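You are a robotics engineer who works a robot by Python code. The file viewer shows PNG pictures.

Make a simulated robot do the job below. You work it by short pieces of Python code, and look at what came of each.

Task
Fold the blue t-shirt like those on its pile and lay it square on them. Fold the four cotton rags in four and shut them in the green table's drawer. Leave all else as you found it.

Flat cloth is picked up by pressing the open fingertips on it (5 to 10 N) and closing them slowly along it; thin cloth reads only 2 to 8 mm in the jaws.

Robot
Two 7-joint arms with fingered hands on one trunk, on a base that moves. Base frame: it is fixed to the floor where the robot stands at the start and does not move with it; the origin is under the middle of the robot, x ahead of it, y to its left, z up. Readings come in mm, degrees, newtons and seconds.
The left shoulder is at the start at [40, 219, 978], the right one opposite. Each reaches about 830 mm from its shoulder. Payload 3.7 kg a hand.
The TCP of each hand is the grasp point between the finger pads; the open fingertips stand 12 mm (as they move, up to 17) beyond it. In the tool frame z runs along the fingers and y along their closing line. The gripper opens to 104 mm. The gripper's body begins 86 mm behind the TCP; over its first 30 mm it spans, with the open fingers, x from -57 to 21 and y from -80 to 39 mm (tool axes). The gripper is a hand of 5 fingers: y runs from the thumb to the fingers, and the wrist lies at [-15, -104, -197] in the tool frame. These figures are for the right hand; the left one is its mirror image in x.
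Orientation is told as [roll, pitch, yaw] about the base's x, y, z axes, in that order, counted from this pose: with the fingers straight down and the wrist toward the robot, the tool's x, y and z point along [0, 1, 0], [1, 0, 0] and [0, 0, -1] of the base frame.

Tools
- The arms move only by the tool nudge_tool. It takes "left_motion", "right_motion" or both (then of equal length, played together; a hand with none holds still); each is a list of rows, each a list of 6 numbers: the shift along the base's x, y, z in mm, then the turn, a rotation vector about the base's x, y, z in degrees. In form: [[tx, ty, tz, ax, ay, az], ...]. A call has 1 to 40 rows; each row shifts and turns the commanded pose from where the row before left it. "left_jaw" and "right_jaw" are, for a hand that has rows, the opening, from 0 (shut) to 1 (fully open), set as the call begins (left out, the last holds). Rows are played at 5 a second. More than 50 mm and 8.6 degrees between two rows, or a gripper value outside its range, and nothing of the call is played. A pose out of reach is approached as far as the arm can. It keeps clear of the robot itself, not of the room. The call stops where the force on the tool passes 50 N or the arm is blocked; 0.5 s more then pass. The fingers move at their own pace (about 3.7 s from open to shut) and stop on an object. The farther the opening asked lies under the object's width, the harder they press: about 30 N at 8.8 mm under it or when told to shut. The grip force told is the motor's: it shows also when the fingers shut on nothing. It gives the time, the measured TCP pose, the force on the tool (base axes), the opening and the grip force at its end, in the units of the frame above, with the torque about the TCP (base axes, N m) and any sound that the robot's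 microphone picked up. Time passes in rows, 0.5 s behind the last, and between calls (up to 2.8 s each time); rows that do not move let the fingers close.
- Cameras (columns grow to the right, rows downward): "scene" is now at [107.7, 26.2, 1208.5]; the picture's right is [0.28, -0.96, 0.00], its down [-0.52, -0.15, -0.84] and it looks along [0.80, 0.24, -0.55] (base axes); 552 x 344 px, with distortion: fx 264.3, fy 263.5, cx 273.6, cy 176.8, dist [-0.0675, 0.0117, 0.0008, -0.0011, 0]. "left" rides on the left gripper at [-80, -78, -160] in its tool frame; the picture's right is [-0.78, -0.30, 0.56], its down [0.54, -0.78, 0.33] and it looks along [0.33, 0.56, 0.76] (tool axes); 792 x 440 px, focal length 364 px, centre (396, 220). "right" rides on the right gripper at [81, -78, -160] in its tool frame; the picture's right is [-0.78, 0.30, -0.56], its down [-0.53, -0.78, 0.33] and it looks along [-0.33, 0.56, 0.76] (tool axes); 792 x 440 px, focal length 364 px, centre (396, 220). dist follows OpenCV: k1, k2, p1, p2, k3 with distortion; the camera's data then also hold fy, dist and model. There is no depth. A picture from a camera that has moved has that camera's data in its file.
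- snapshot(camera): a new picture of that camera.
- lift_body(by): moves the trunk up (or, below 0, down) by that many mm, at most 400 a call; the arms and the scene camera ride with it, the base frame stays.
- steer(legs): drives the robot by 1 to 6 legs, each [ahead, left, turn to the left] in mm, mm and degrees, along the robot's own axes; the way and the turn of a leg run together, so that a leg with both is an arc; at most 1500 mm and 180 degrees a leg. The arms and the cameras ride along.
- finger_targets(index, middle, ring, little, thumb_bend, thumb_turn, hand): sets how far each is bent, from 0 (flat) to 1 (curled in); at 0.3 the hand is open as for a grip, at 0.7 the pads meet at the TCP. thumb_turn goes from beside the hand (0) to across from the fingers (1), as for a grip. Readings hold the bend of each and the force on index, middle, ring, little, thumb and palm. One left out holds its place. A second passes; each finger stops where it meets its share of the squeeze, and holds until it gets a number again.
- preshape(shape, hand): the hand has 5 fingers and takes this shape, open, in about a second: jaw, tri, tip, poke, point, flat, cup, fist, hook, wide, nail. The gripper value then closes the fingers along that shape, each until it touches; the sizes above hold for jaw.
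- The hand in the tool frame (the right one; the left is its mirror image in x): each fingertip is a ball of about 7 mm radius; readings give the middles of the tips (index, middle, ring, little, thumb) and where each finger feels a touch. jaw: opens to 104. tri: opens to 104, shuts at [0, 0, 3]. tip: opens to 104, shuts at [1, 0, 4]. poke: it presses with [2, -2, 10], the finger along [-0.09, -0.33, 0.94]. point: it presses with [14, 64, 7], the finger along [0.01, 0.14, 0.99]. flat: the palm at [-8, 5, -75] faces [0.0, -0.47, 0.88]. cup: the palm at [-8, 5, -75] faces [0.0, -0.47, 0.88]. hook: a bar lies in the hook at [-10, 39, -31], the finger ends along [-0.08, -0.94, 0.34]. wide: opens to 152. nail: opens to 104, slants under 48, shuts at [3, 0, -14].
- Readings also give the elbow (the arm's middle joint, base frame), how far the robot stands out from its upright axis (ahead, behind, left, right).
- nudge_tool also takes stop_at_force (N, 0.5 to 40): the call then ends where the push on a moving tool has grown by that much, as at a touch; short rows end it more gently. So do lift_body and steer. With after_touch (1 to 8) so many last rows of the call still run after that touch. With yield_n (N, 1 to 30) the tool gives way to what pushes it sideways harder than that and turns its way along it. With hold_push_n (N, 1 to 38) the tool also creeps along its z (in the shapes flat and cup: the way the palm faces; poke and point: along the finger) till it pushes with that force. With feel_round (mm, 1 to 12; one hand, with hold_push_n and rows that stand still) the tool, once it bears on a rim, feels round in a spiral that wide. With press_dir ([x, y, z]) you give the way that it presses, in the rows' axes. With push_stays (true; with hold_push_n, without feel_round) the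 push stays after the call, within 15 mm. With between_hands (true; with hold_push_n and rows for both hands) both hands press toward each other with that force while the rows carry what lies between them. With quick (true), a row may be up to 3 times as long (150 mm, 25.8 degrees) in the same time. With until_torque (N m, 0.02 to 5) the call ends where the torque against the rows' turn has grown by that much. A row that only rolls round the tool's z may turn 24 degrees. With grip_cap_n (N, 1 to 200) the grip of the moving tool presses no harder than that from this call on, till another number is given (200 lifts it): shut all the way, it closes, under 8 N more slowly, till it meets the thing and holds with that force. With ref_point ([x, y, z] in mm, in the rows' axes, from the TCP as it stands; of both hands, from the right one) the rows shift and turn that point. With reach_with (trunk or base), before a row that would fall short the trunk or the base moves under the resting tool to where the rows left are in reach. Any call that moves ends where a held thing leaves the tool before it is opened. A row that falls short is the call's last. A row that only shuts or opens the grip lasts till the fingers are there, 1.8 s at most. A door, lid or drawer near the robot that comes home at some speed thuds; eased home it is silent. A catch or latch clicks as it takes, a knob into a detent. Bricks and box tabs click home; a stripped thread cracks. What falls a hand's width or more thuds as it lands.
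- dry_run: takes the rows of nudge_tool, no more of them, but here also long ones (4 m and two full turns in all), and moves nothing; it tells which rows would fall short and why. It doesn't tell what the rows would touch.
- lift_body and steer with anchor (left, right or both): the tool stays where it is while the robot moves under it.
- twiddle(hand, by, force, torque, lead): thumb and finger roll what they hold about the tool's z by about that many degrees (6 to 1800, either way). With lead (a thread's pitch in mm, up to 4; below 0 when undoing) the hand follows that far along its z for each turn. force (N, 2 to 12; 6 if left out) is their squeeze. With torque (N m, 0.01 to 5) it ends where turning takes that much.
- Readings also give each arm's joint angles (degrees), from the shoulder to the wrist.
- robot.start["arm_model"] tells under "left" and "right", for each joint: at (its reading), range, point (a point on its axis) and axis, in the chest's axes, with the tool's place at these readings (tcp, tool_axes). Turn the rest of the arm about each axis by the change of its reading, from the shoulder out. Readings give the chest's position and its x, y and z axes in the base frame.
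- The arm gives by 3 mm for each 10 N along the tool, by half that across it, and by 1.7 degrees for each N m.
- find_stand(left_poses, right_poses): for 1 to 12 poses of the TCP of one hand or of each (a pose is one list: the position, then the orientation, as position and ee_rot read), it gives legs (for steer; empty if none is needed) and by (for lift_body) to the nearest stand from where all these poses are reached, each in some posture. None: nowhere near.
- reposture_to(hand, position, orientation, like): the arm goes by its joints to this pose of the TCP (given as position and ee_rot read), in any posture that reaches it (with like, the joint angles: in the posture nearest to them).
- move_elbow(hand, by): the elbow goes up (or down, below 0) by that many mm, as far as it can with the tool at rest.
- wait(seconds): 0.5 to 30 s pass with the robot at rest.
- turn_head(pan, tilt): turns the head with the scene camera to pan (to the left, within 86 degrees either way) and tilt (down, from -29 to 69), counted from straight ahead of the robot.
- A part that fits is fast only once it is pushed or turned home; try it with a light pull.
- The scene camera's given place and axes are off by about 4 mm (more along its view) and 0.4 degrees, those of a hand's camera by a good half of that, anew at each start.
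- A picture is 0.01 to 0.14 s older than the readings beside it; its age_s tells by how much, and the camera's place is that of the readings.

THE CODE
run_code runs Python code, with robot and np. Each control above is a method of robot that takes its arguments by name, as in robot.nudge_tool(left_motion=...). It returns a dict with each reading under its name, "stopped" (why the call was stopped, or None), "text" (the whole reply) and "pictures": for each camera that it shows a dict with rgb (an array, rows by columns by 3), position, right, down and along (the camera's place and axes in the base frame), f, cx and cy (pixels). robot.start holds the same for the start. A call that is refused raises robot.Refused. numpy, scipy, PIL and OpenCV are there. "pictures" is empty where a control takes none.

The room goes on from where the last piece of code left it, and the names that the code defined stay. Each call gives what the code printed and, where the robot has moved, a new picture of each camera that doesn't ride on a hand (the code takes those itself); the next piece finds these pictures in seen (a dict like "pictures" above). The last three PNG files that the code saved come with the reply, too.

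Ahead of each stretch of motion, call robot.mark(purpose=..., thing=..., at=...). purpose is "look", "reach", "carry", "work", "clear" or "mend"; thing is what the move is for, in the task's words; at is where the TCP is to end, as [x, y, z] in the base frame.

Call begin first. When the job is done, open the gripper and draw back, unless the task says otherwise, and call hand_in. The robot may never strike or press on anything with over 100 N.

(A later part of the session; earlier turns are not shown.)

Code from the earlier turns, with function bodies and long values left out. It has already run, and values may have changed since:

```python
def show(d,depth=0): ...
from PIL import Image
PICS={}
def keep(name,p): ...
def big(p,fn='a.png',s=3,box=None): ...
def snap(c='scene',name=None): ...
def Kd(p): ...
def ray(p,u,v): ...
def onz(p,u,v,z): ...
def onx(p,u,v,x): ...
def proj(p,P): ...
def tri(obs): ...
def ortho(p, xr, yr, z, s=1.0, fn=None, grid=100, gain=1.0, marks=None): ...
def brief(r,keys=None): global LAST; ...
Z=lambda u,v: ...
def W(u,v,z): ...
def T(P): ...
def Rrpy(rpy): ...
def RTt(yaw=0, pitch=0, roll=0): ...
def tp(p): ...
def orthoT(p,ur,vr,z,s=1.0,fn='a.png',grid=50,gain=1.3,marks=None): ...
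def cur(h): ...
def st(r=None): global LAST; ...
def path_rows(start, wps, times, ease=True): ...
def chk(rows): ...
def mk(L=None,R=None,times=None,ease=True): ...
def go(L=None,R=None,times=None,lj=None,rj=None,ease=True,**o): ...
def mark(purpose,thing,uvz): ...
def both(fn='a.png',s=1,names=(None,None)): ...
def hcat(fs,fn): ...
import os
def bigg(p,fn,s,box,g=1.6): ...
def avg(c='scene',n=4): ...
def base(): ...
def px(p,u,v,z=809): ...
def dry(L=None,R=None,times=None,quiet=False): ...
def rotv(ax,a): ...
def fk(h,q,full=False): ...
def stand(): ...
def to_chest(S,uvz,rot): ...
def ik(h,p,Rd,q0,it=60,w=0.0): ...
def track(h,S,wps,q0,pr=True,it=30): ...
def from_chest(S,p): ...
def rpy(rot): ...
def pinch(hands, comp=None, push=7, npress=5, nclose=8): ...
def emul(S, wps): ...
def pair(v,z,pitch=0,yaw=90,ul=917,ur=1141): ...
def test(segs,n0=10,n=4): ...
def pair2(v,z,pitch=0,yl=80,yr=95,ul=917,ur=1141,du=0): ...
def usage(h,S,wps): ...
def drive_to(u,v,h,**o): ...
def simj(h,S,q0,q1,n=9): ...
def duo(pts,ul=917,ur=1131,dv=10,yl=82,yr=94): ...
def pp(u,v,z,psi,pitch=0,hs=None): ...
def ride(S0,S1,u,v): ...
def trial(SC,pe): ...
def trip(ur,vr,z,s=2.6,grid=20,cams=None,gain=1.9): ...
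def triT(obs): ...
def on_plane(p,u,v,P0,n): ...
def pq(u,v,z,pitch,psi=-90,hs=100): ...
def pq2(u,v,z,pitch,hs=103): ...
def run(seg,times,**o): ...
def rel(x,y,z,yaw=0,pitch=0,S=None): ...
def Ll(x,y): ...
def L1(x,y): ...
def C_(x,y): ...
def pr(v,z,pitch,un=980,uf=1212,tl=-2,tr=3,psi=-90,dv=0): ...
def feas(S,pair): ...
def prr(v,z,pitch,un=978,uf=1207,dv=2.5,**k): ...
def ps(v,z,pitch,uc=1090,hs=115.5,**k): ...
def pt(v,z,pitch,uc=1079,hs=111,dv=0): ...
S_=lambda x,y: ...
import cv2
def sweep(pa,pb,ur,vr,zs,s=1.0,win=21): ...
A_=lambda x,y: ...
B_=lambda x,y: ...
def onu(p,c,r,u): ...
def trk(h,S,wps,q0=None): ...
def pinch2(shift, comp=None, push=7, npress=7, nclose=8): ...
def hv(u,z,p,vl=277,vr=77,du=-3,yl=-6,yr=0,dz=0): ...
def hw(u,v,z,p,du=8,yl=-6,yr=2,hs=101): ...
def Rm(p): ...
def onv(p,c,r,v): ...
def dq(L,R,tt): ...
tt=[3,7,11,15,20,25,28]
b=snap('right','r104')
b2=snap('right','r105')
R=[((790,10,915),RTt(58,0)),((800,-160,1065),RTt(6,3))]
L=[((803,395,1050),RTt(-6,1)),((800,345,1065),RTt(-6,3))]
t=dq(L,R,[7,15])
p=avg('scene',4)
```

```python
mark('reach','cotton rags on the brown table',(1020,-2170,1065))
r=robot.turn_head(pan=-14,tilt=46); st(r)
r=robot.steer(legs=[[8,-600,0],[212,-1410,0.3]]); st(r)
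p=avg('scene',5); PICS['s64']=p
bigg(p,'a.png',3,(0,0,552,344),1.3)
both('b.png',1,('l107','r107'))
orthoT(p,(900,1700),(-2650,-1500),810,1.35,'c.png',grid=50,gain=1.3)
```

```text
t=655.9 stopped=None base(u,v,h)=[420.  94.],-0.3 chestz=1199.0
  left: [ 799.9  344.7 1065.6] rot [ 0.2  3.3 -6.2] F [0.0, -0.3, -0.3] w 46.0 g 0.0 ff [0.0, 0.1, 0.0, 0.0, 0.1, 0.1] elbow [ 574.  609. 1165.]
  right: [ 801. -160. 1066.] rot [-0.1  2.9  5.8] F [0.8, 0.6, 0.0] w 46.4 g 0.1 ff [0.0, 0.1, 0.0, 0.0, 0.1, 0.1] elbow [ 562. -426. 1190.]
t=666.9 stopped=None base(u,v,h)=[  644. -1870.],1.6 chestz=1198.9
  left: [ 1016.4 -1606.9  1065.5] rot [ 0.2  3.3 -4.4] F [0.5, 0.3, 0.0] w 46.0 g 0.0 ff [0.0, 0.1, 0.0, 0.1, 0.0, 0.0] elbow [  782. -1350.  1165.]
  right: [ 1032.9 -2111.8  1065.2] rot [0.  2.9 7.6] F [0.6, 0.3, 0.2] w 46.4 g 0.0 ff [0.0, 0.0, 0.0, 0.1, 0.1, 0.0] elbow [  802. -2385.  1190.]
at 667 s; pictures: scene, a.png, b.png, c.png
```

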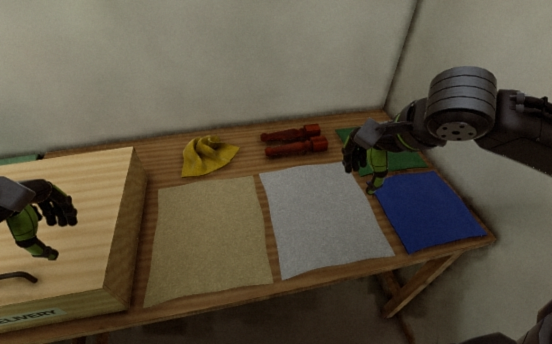

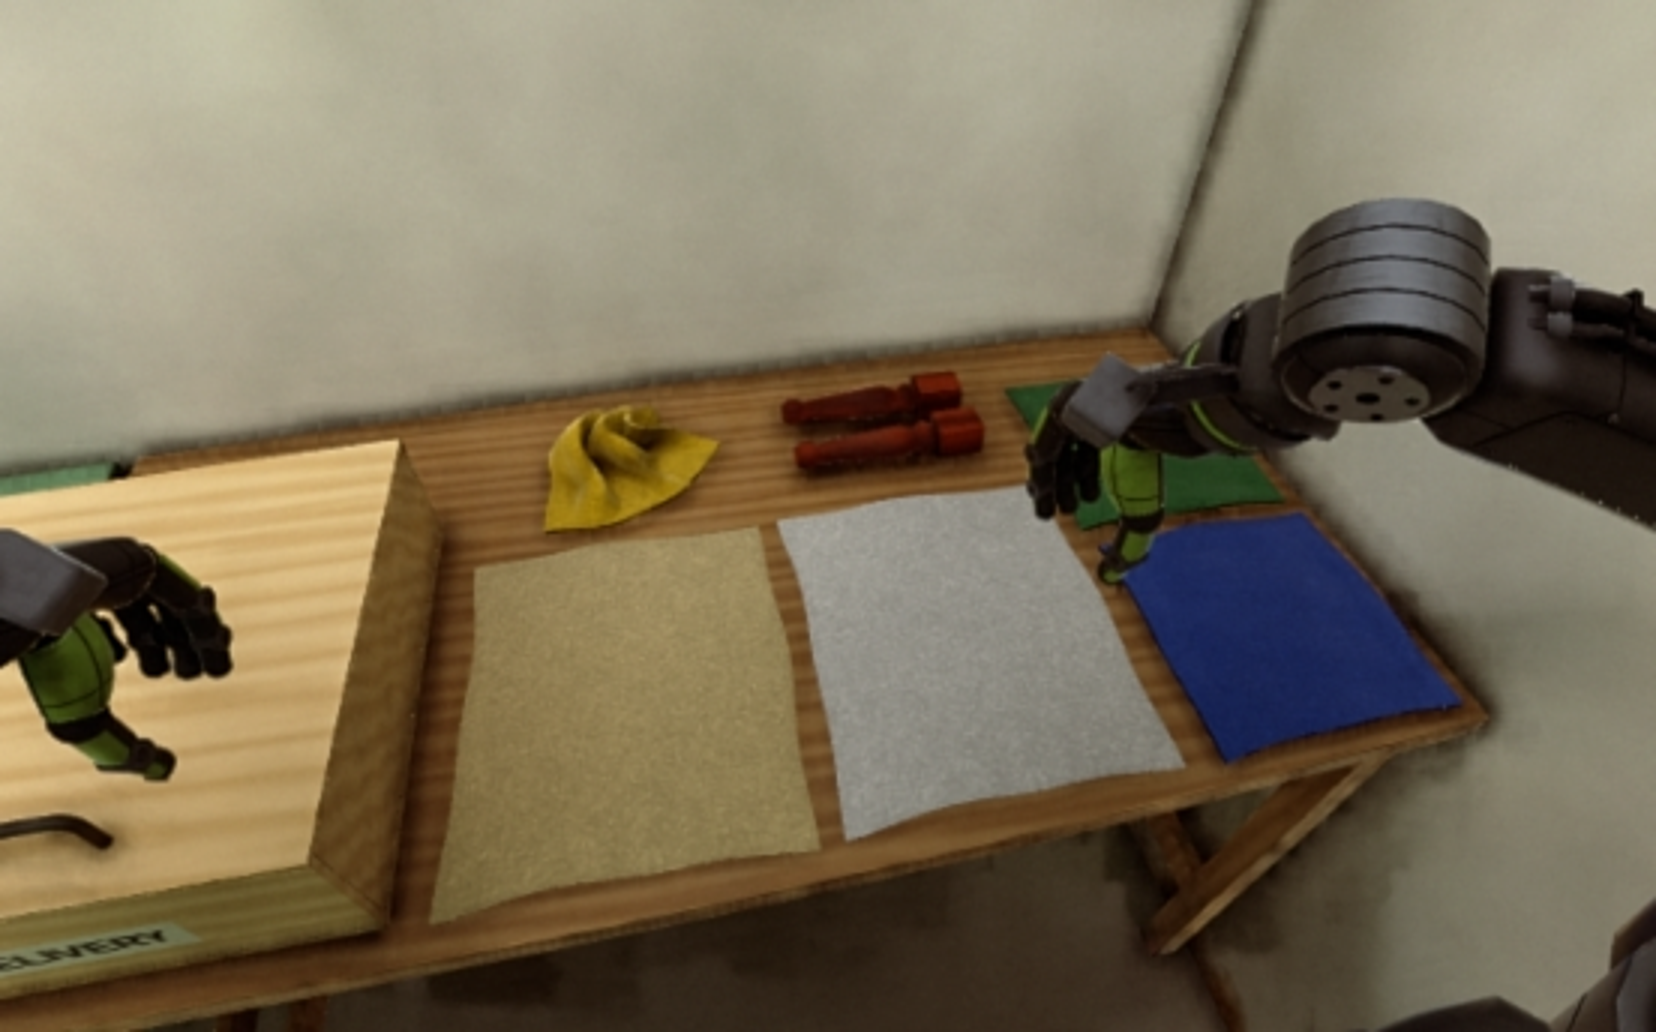

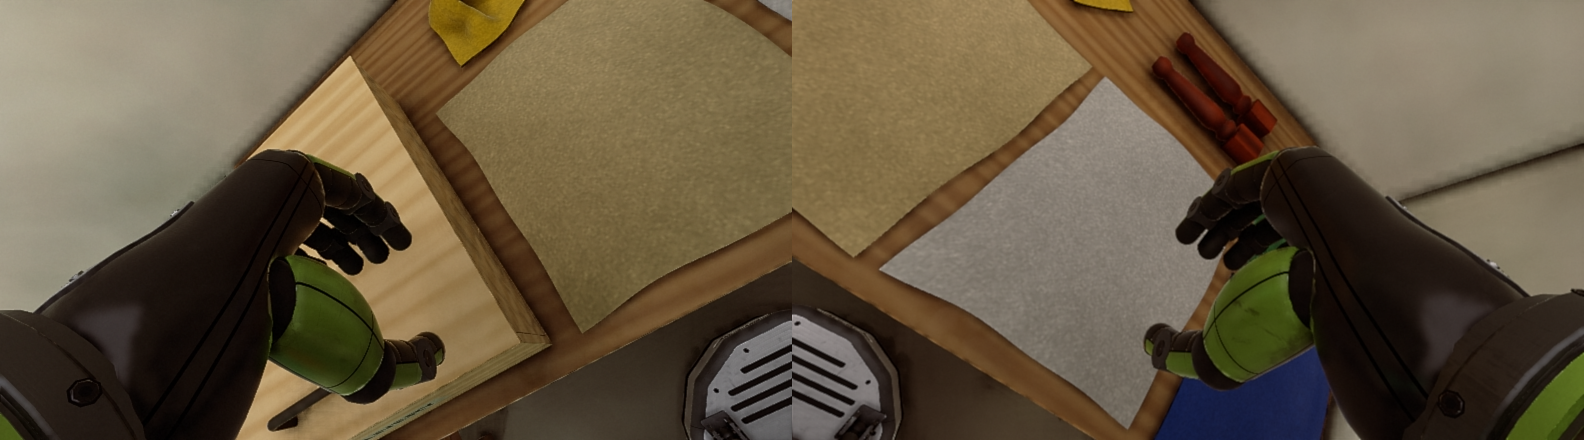

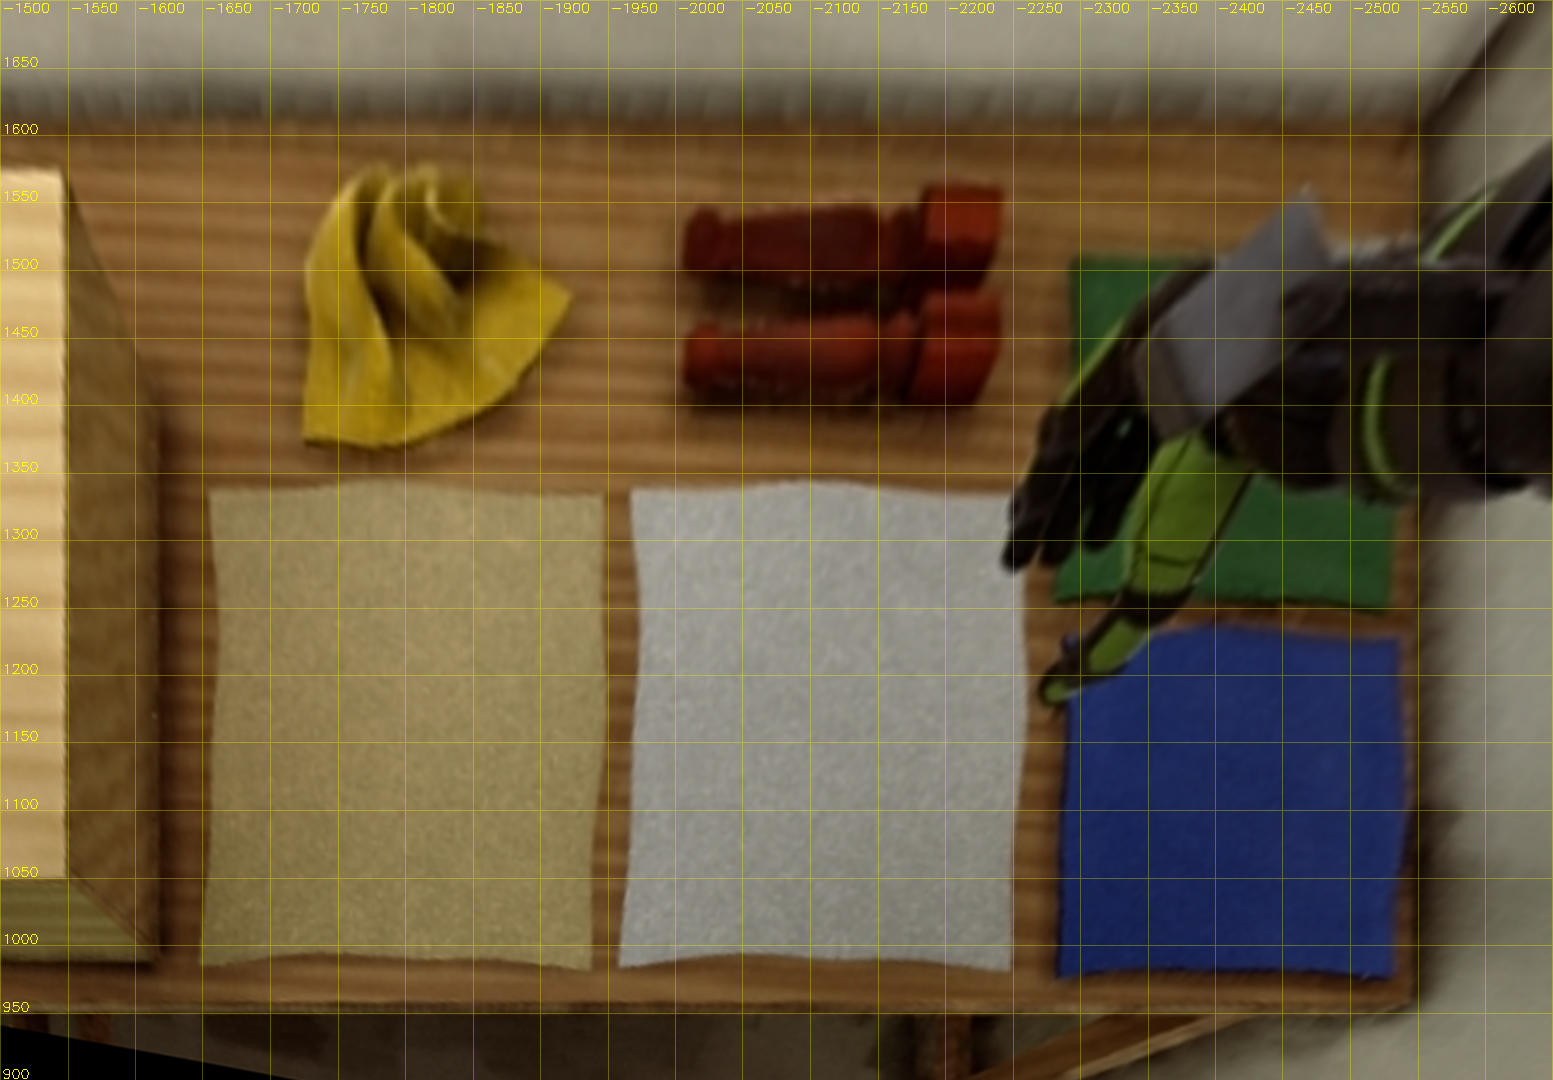

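```python
a=avg('left',6); b=avg('right',6); PICS['l107']=a; PICS['r107']=b
def crop(p,box,s,g):
    im=np.clip(p['rgb'].astype(float)*g,0,255).astype(np.uint8)
    im=Image.fromarray(im).crop(box); return np.array(im.resize((int(im.width*s),int(im.height*s)),Image.BICUBIC))
row1=np.hstack([crop(b,(330,320,530,440),4,2.6),crop(a,(400,0,600,120),4,1.7)])
row2=np.hstack([crop(PICS['l78'],(450,110,650,230),4,2.2),crop(b,(30,190,230,310),4,1.6)])
Image.fromarray(np.vstack([row1,row2])).save('a.png')
p=avg('scene',10); bigg(p,'b.png',8,(320,115,510,265),2.0)
```

```text
at 667 s; pictures: a.png, b.png
```

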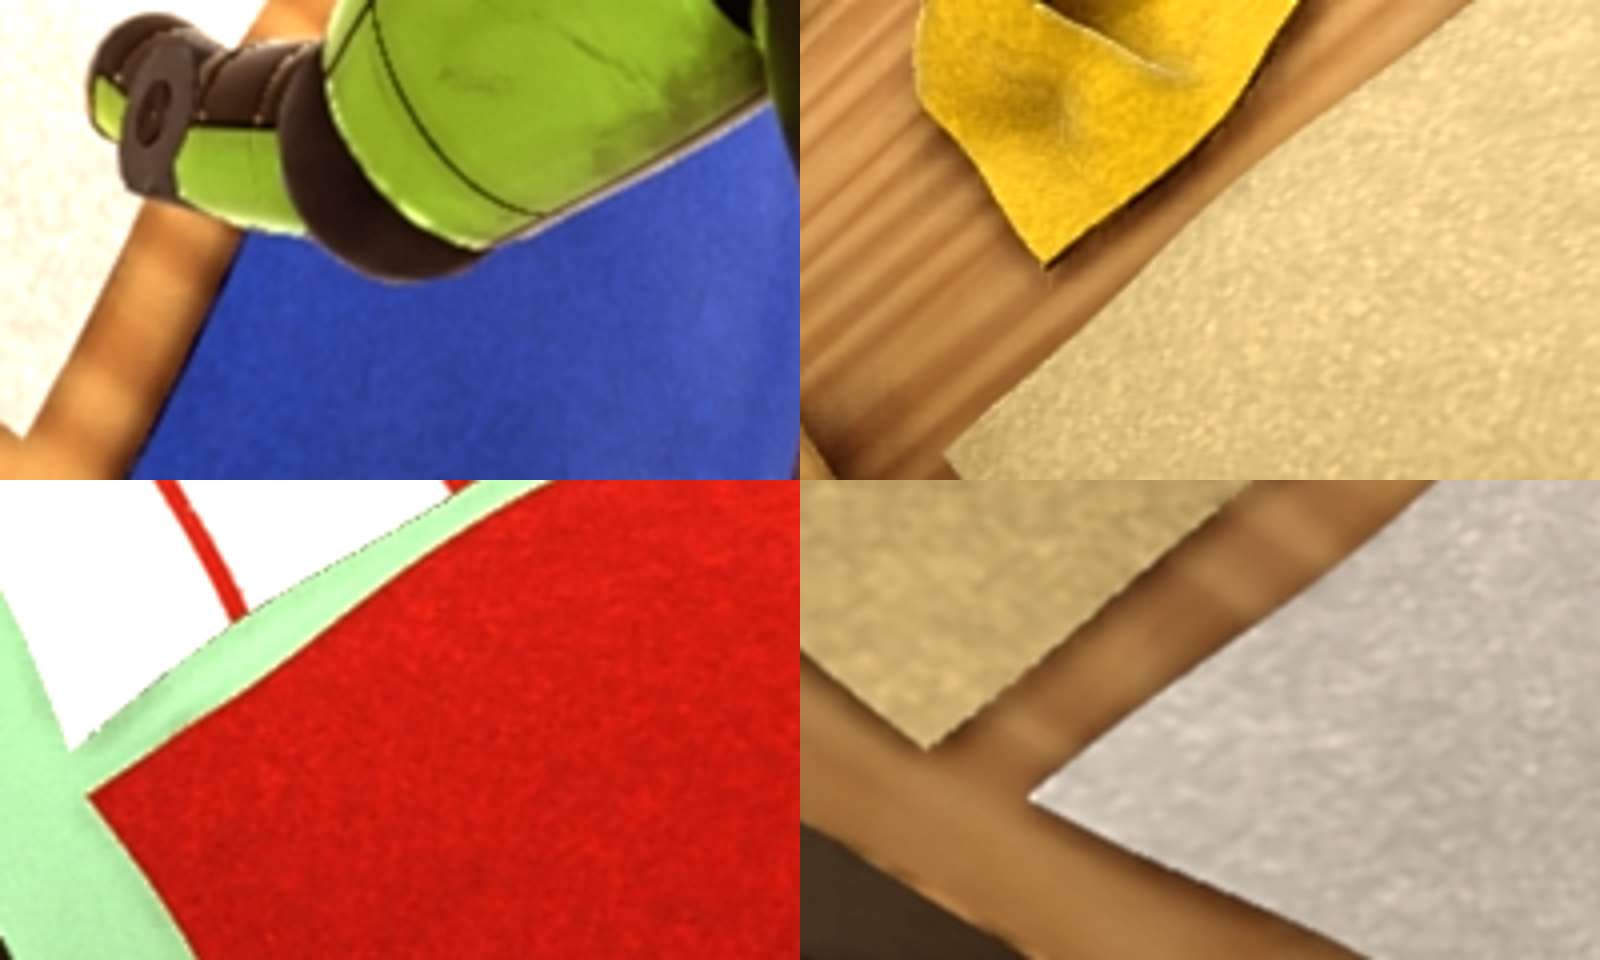

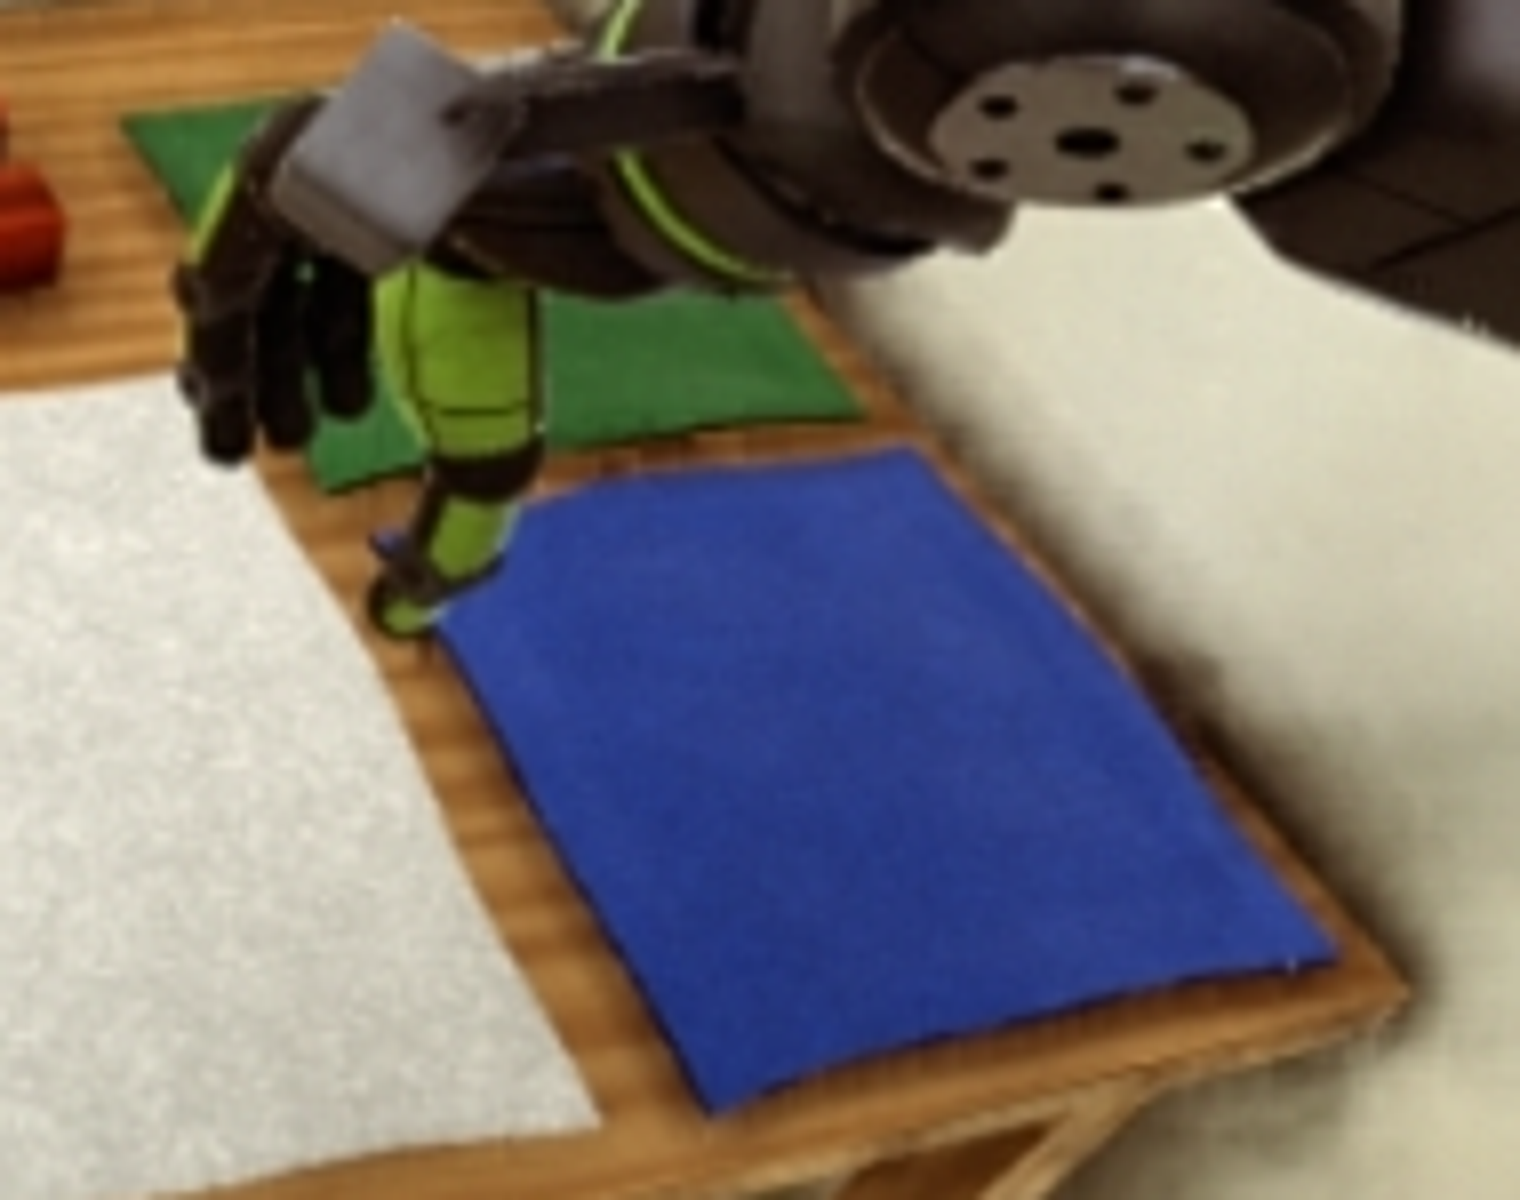

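```python
for k in ['s2','s3','s4','s5']:
    p=PICS[k]; print(k,T(p['position']).round(),T(p['along']).round(2))
ims=[np.clip(PICS[k]['rgb']*1.3,0,255).astype(np.uint8) for k in ['s2','s3','s4','s5']]
Image.fromarray(np.vstack([np.hstack(ims[:2]),np.hstack(ims[2:])])).resize((1656,1032),Image.BICUBIC).save('a.png')
trip((850,1650),(700,1900),808,s=0.7,grid=100,cams=(PICS['s2'],PICS['s0']),gain=1.4)
os.rename('a.png','b.png')
Image.fromarray(np.vstack([np.hstack(ims[:2]),np.hstack(ims[2:])])).resize((1656,1032),Image.BICUBIC).save('a.png')
```

```text
s2 [  85.   69. 1226.] [ 0.62  0.69 -0.38]
s3 [  77.   -5. 1161.] [ 0.36 -0.03 -0.93]
s4 [  39.  -93. 1222.] [ 0.17 -0.89 -0.42]
s5 [ 625. -478. 1407.] [ 0.58 -0.33 -0.74]
at 667 s; pictures: b.png, a.png
```

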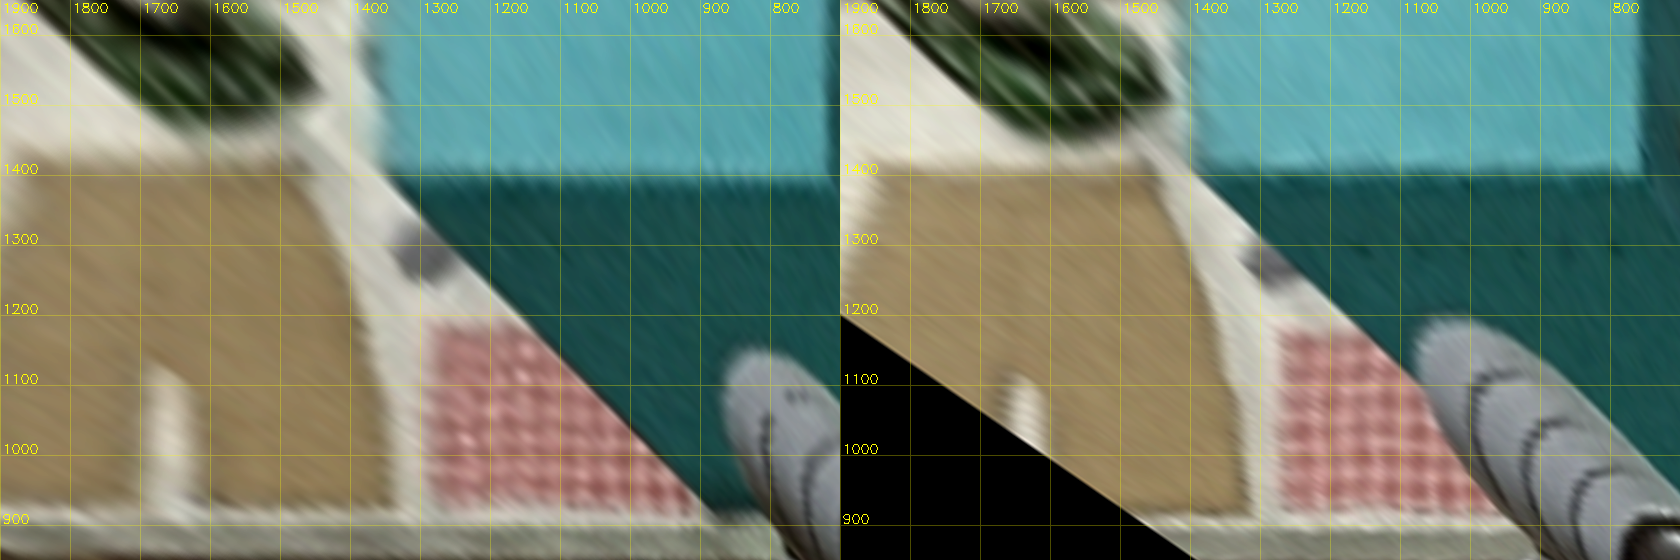

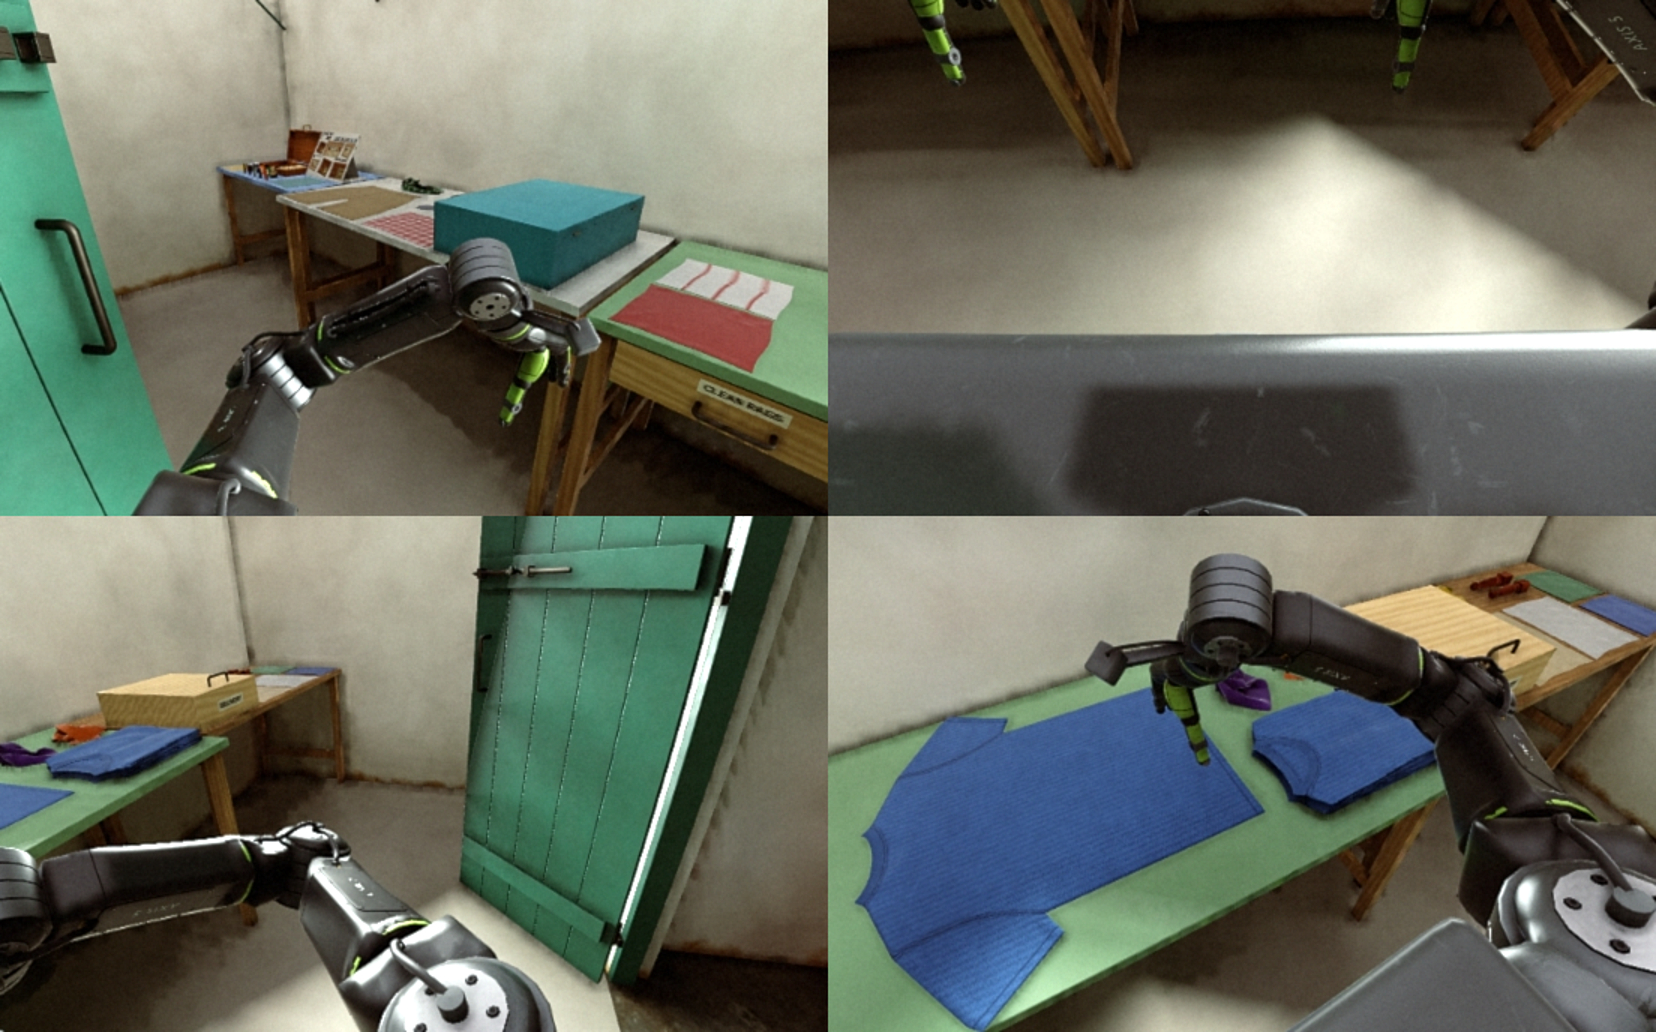

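```python
from scipy.ndimage import gaussian_filter as gf
def patch(p,u,v,z=808,s=3,w=40):
    o=orthoT(p,(u-w,u+w),(v-w,v+w),z,s,None,0,1).astype(float)
    ch=o.reshape(-1,3).mean(0).argmax(); g=o[...,ch]; n=g/gf(g,10*s)
    band=gf(n,0.8*s)-gf(n,3*s)
    return n,band.std(),g.mean()
items=[('red far',PICS['l78'],1020,200),('striped far',PICS['l78'],1260,200),('beige',PICS['l107'],1150,-1780),('white',PICS['r107'],1100,-2100),('blue',PICS['r107'],1070,-2340),('yellow',PICS['l107'],1405,-1750),
       ('red near',PICS['r79'],1050,150),('striped near',PICS['r85'],1320,135),('beige r',PICS['r107'],1100,-1850),('white 2',PICS['r107'],1200,-2050),('red l84',PICS['l84'],1010,200),('red l88',PICS['l88'],1000,100)]
ims=[]
for nm,p,u,v in items:
    n,sd,m=patch(p,u,v); print(nm,round(sd,4),round(m),'dist',np.linalg.norm(T(p['position'])-[u,v,808]).round())
    im=np.clip((n-1)*600+128,0,255).astype(np.uint8).copy(); cv2.putText(im,nm,(4,16),0,0.6,255,2); ims.append(im)
Image.fromarray(np.vstack([np.hstack(ims[:6]),np.hstack(ims[6:])])).save('a.png')
# find the closest stored views of the purple cloth
best=[]
for k,p in PICS.items():
    if k[0] in 'lr':
        im=p['rgb'].astype(int); m=((im[...,2]>im[...,1]+15)&(im[...,0]>im[...,1]+8)); best.append((int(m.sum()),k))
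print(sorted(best)[::-1][:6])
```

```text
red far 0.0159 91 dist 422.0
striped far 0.0538 147 dist 532.0
beige 0.0182 128 dist 479.0
white 0.0166 120 dist 449.0
blue 0.1806 44 dist 528.0
yellow 0.0581 124 dist 629.0
red near 0.0156 80 dist 208.0
striped near 0.0404 119 dist 211.0
beige r 0.0171 127 dist 485.0
white 2 0.0159 130 dist 487.0
red l84 0.0175 86 dist 231.0
red l88 0.1898 59 dist 253.0
[(5567, 'r3'), (4768, 'l64'), (4586, 'r4'), (4580, 'r43'), (4457, 'r2'), (4231, 'l58')]
at 667 s; pictures: a.png
```

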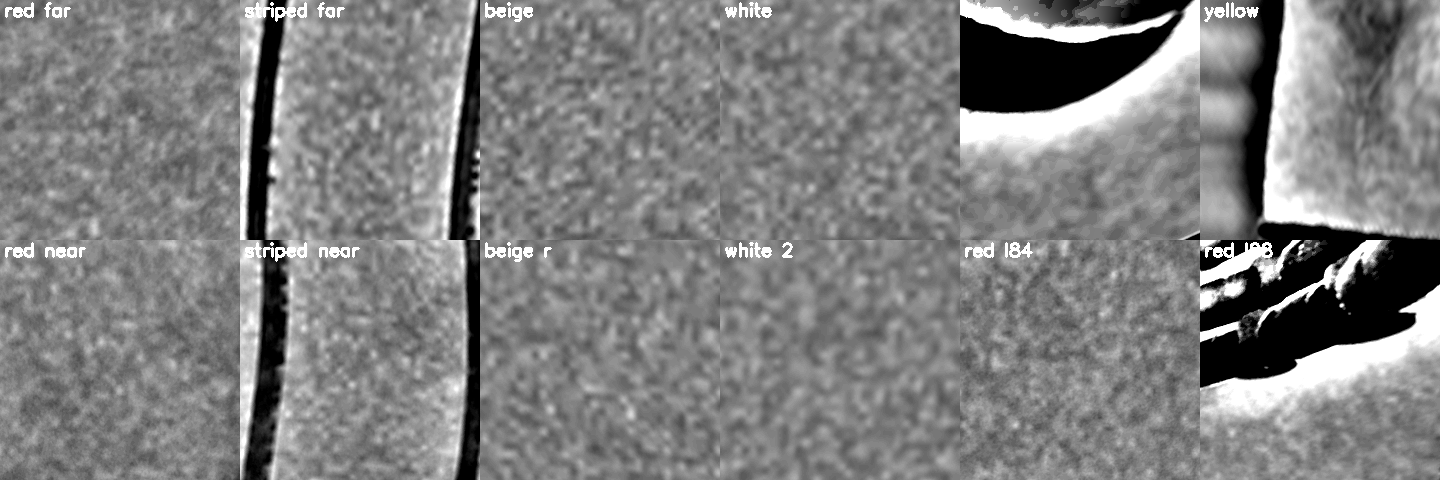

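```python
ims=[np.clip(PICS[k]['rgb']*1.8,0,255).astype(np.uint8) for k in ['r3','l64','r4','r43']]
Image.fromarray(np.vstack([np.hstack(ims[:2]),np.hstack(ims[2:])])).save('a.png')
b=PICS['r107']
for nm,u,v in [('blue',1020,-2350),('blue',1030,-2420),('white',1020,-2200),('white',1040,-2150)]:
    o=orthoT(b,(u-22,u+22),(v-22,v+22),806,3,None,0,1).astype(float); ch=o.reshape(-1,3).mean(0).argmax(); g=o[...,ch]; n=g/gf(g,30)
    print(nm,(gf(n,2.4)-gf(n,9)).std().round(4),g.mean().round(),g.min())
s=avg('scene',10); PICS['s64']=s
for nm,u,v in [('blue',1080,-2400),('green',1300,-2450),('white',1080,-2170),('white',1250,-2150),('beige',1150,-1800)]:
    o=orthoT(s,(u-35,u+35),(v-35,v+35),806,1,None,0,1).astype(float); ch=o.reshape(-1,3).mean(0).argmax(); g=o[...,ch]; n=g/gf(g,15)
    print('scene',nm,(gf(n,1)-gf(n,5)).std().round(4),g.mean().round())
# table height
a=PICS['l107']
print(triT([(s,430/3,923/3),(a,583,333)]),triT([(s,475/3,570/3),(a,437,116)]),triT([(s,846/3,841/3),(b,879-792,269)]),triT([(s,779/3,521/3),(b,1105-792,78)]),triT([(s,1186/3,767/3),(b,1127-792,428)]))
```

```text
blue 0.1773 33.0 0.0
blue 0.2331 5.0 0.0
white 0.0189 106.0 96.0
white 0.0175 109.0 98.0
scene blue 0.0093 67.0
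scene green 0.0311 49.0
scene white 0.0137 105.0
scene white 0.0119 115.0
scene beige 0.0133 114.0
(array([  980., -1650.,   817.]), [array([-1.1,  1.2]), array([ 0.5, -3.1])]) (array([ 1320., -1660.,   819.]), [array([0. , 0.9]), array([-1. , -1.6])]) (array([  984., -1957.,   812.]), [array([-0.7, -0.5]), array([0.1, 2.3])]) (array([ 1320., -1968.,   827.]), [array([-0.2, -0.7]), array([-0.9,  1.4])]) (array([  983., -2249.,   803.]), [array([-1.1,  0.1]), array([1.5, 1.9])])
at 667 s; pictures: a.png
```

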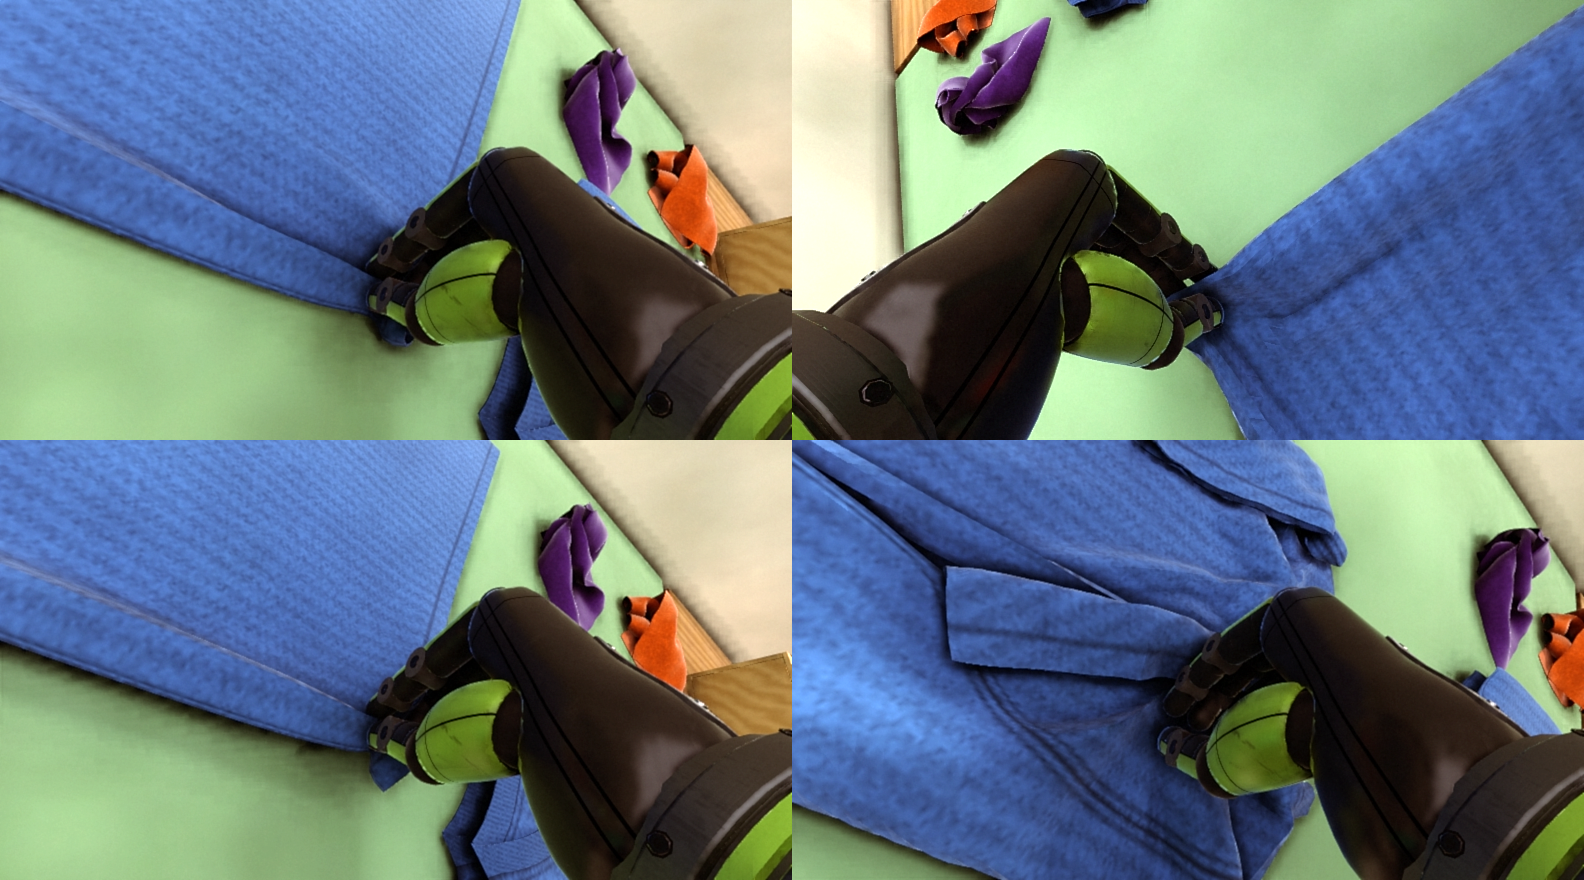

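```python
def lum(p,u,v,z=807,s=4,w=28):
    o=orthoT(p,(u-w,u+w),(v-w,v+w),z,s,None,0,1).astype(float); g=o@[0.299,0.587,0.114]; n=g/gf(g,8*s)
    return n,g
items=[('red r84',PICS['r84'],1020,150,810),('red l79',PICS['l79'],1020,200,807),('striped r85',PICS['r85'],1300,133,807),('striped l85',PICS['l85'],1300,195,807),('white',PICS['r107'],1050,-2150,807),('beige',PICS['l107'],1080,-1750,807),('red l78',PICS['l78'],1000,230,807),
       ('blue',PICS['r107'],1075,-2370,809),('blue',PICS['r107'],1085,-2440,809),('yellow',PICS['l107'],1410,-1750,812),('striped l78',PICS['l78'],1230,202,807),('striped drawer',PICS['r105'],770,185,705),('red drawer',PICS['r105'],770,30,705),('shirt',PICS['l64'],1100,-500,830)]
ims=[]
for nm,p,u,v,z in items:
    n,g=lum(p,u,v,z); band=gf(n,3)-gf(n,12); print(nm,band.std().round(4),g.mean().round())
    im=np.clip((n-1)*700+128,0,255).astype(np.uint8).copy(); cv2.putText(im,nm,(4,16),0,0.6,255,2); ims.append(im)
Image.fromarray(np.vstack([np.hstack(ims[:7]),np.hstack(ims[7:])])).save('a.png')
def gray(p,box,s,g):
    im=np.clip((p['rgb'].astype(float)@[0.299,0.587,0.114])*g,0,255).astype(np.uint8)
    im=Image.fromarray(im).crop(box); return np.array(im.resize((int(im.width*s),int(im.height*s)),Image.BICUBIC))
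Image.fromarray(np.vstack([np.hstack([gray(PICS['r79'],(0,120,380,340),2,6),gray(PICS['r85'],(0,120,380,340),2,1.5)]),np.hstack([gray(PICS['r107'],(350,340,540,440),4,5),gray(PICS['r107'],(160,240,350,340),4,1.3)])])).save('b.png')
```

```text
red r84 0.0207 28.0
red l79 0.0214 31.0
striped r85 0.0248 116.0
striped l85 0.0271 124.0
white 0.0188 104.0
beige 0.0219 102.0
red l78 0.0256 35.0
blue 0.1128 28.0
blue 0.1075 29.0
yellow 0.0682 95.0
striped l78 0.024 149.0
striped drawer 0.0511 122.0
red drawer 0.1603 26.0
shirt 0.0551 57.0
at 667 s; pictures: a.png, b.png
```

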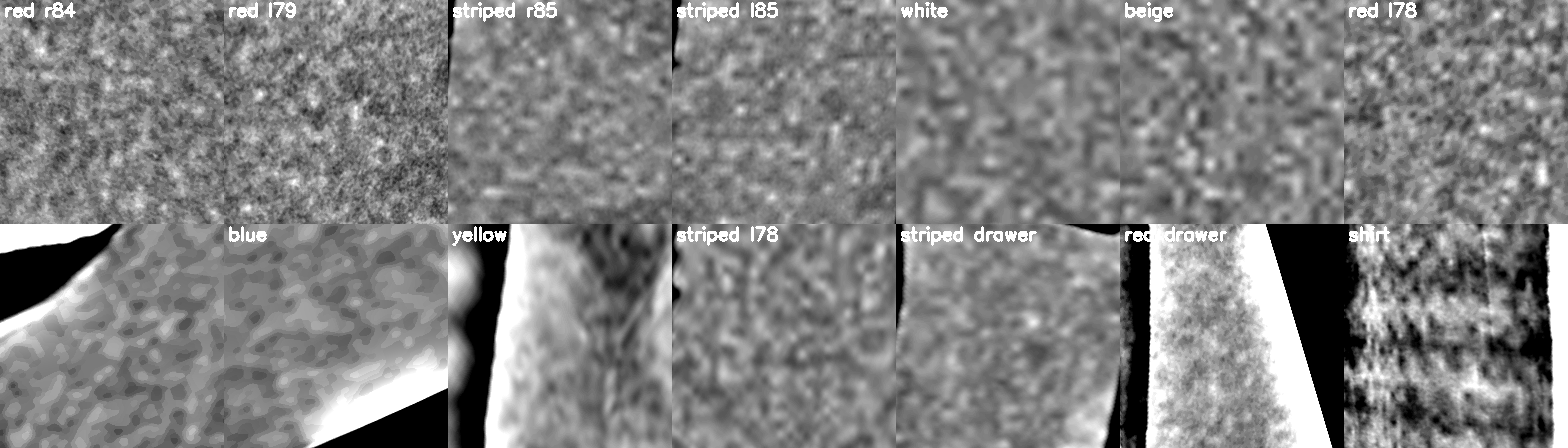

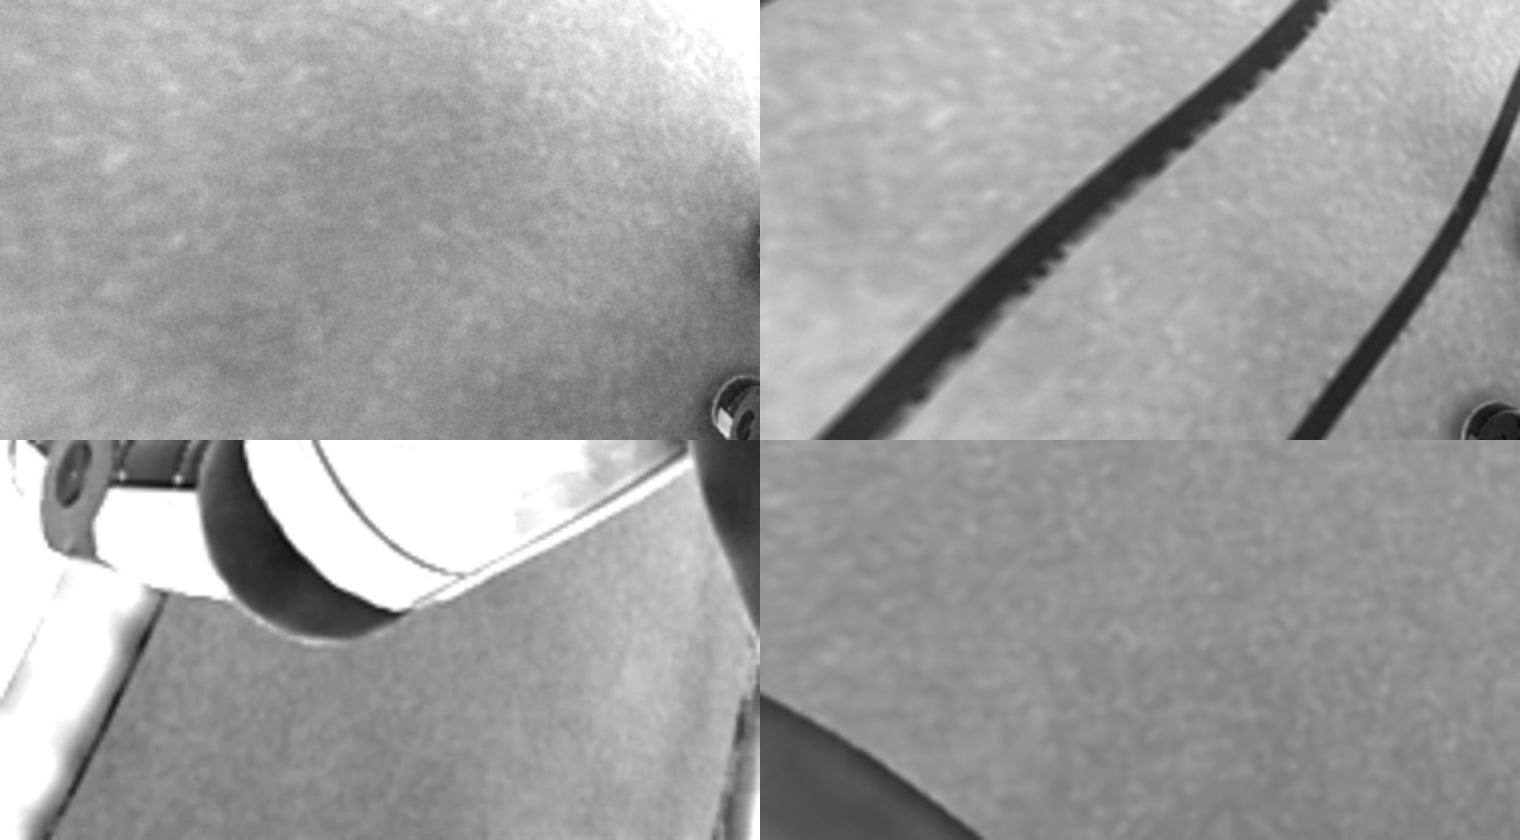

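```python
def tex(p,ur,vr,z=807,s=1.5,lo=0.9,hi=4):
    o=orthoT(p,ur,vr,z,s,None,0,1).astype(np.float32); g=o@np.array([0.299,0.587,0.114],np.float32)+1e-3
    l=np.log(g+1); b=gf(l,lo*s)-gf(l,hi*s)
    return np.clip(b,-0.05,0.05).astype(np.float32)
refs={'red':tex(PICS['l78'],(900,1140),(60,300)),'striped':tex(PICS['l78'],(1170,1420),(55,290)),'white':tex(PICS['r107'],(995,1330),(-2245,-1975)),'beige':tex(PICS['l107'],(995,1330),(-1935,-1665))}
def match(t,ref,scales=(1.0,)):
    best=[]
    for sc in scales:
        tt=cv2.resize(t,None,fx=sc[0],fy=sc[1],interpolation=cv2.INTER_LINEAR) if not np.isscalar(sc) else t
        for k in range(4):
            for f in (0,1):
                x=np.ascontiguousarray(np.rot90(tt[:,::-1] if f else tt,k))
                m=cv2.matchTemplate(ref,x,cv2.TM_CCOEFF_NORMED); i=np.unravel_index(m.argmax(),m.shape)
                best.append((round(float(m.max()),2),k,f,sc,(int(i[0]/1.5),int(i[1]/1.5))))
    return sorted(best,key=lambda x:-x[0])[:2]
tests={'red near':tex(PICS['r79'],(1030,1080),(120,170)),'striped near':tex(PICS['r85'],(1280,1330),(108,158)),'white':tex(PICS['r107'],(1040,1090),(-2180,-2130)),'beige':tex(PICS['l107'],(1050,1100),(-1770,-1720)),'blue':tex(PICS['r107'],(1060,1110),(-2420,-2370),809)}
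for k,t in tests.items():
    print(k,t.std().round(4))
    for n,ref in refs.items(): print('   ',n,match(t,ref))
orthoT(PICS['r107'],(950,1300),(-2600,-2230),809,3,'a.png',grid=50,gain=3)
```

```text
red near 0.0199
    red [(0.82, 0, 0, 1.0, (65, 138)), (0.28, 1, 0, 1.0, (59, 122))]
    striped [(0.44, 0, 1, 1.0, (2, 177)), (0.36, 1, 0, 1.0, (2, 176))]
    white [(0.3, 3, 0, 1.0, (167, 38)), (0.26, 2, 0, 1.0, (152, 140))]
    beige [(0.3, 3, 0, 1.0, (175, 42)), (0.27, 2, 0, 1.0, (162, 145))]
striped near 0.018
    red [(0.81, 0, 0, 1.0, (87, 137)), (0.25, 2, 0, 1.0, (48, 163))]
    striped [(0.56, 3, 1, 1.0, (10, 182)), (0.53, 0, 0, 1.0, (93, 142))]
    white [(0.31, 3, 1, 1.0, (165, 134)), (0.29, 1, 1, 1.0, (116, 60))]
    beige [(0.3, 3, 1, 1.0, (174, 138)), (0.28, 1, 1, 1.0, (125, 64))]
white 0.0184
    red [(0.27, 1, 1, 1.0, (145, 97)), (0.25, 1, 0, 1.0, (184, 45))]
    striped [(0.37, 3, 1, 1.0, (8, 181)), (0.36, 0, 1, 1.0, (8, 181))]
    white [(0.97, 0, 0, 1.0, (240, 155)), (0.25, 2, 0, 1.0, (264, 117))]
    beige [(0.94, 0, 0, 1.0, (249, 158)), (0.28, 2, 1, 1.0, (60, 182))]
beige 0.021
    red [(0.25, 3, 0, 1.0, (42, 105)), (0.24, 2, 1, 1.0, (150, 12))]
    striped [(0.72, 0, 0, 1.0, (4, 178)), (0.4, 0, 1, 1.0, (10, 182))]
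    white [(0.94, 0, 0, 1.0, (222, 52)), (0.25, 1, 0, 1.0, (72, 105))]
    beige [(0.97, 0, 0, 1.0, (230, 55)), (0.26, 2, 1, 1.0, (154, 76))]
blue 0.0194
    red [(0.26, 1, 0, 1.0, (136, 86)), (0.25, 3, 0, 1.0, (16, 4))]
    striped [(0.6, 1, 0, 1.0, (8, 181)), (0.52, 1, 1, 1.0, (7, 180))]
    white [(0.3, 0, 1, 1.0, (180, 7)), (0.26, 1, 1, 1.0, (18, 206))]
    beige [(0.28, 0, 1, 1.0, (188, 11)), (0.26, 3, 1, 1.0, (67, 39))]
at 667 s; pictures: a.png
```

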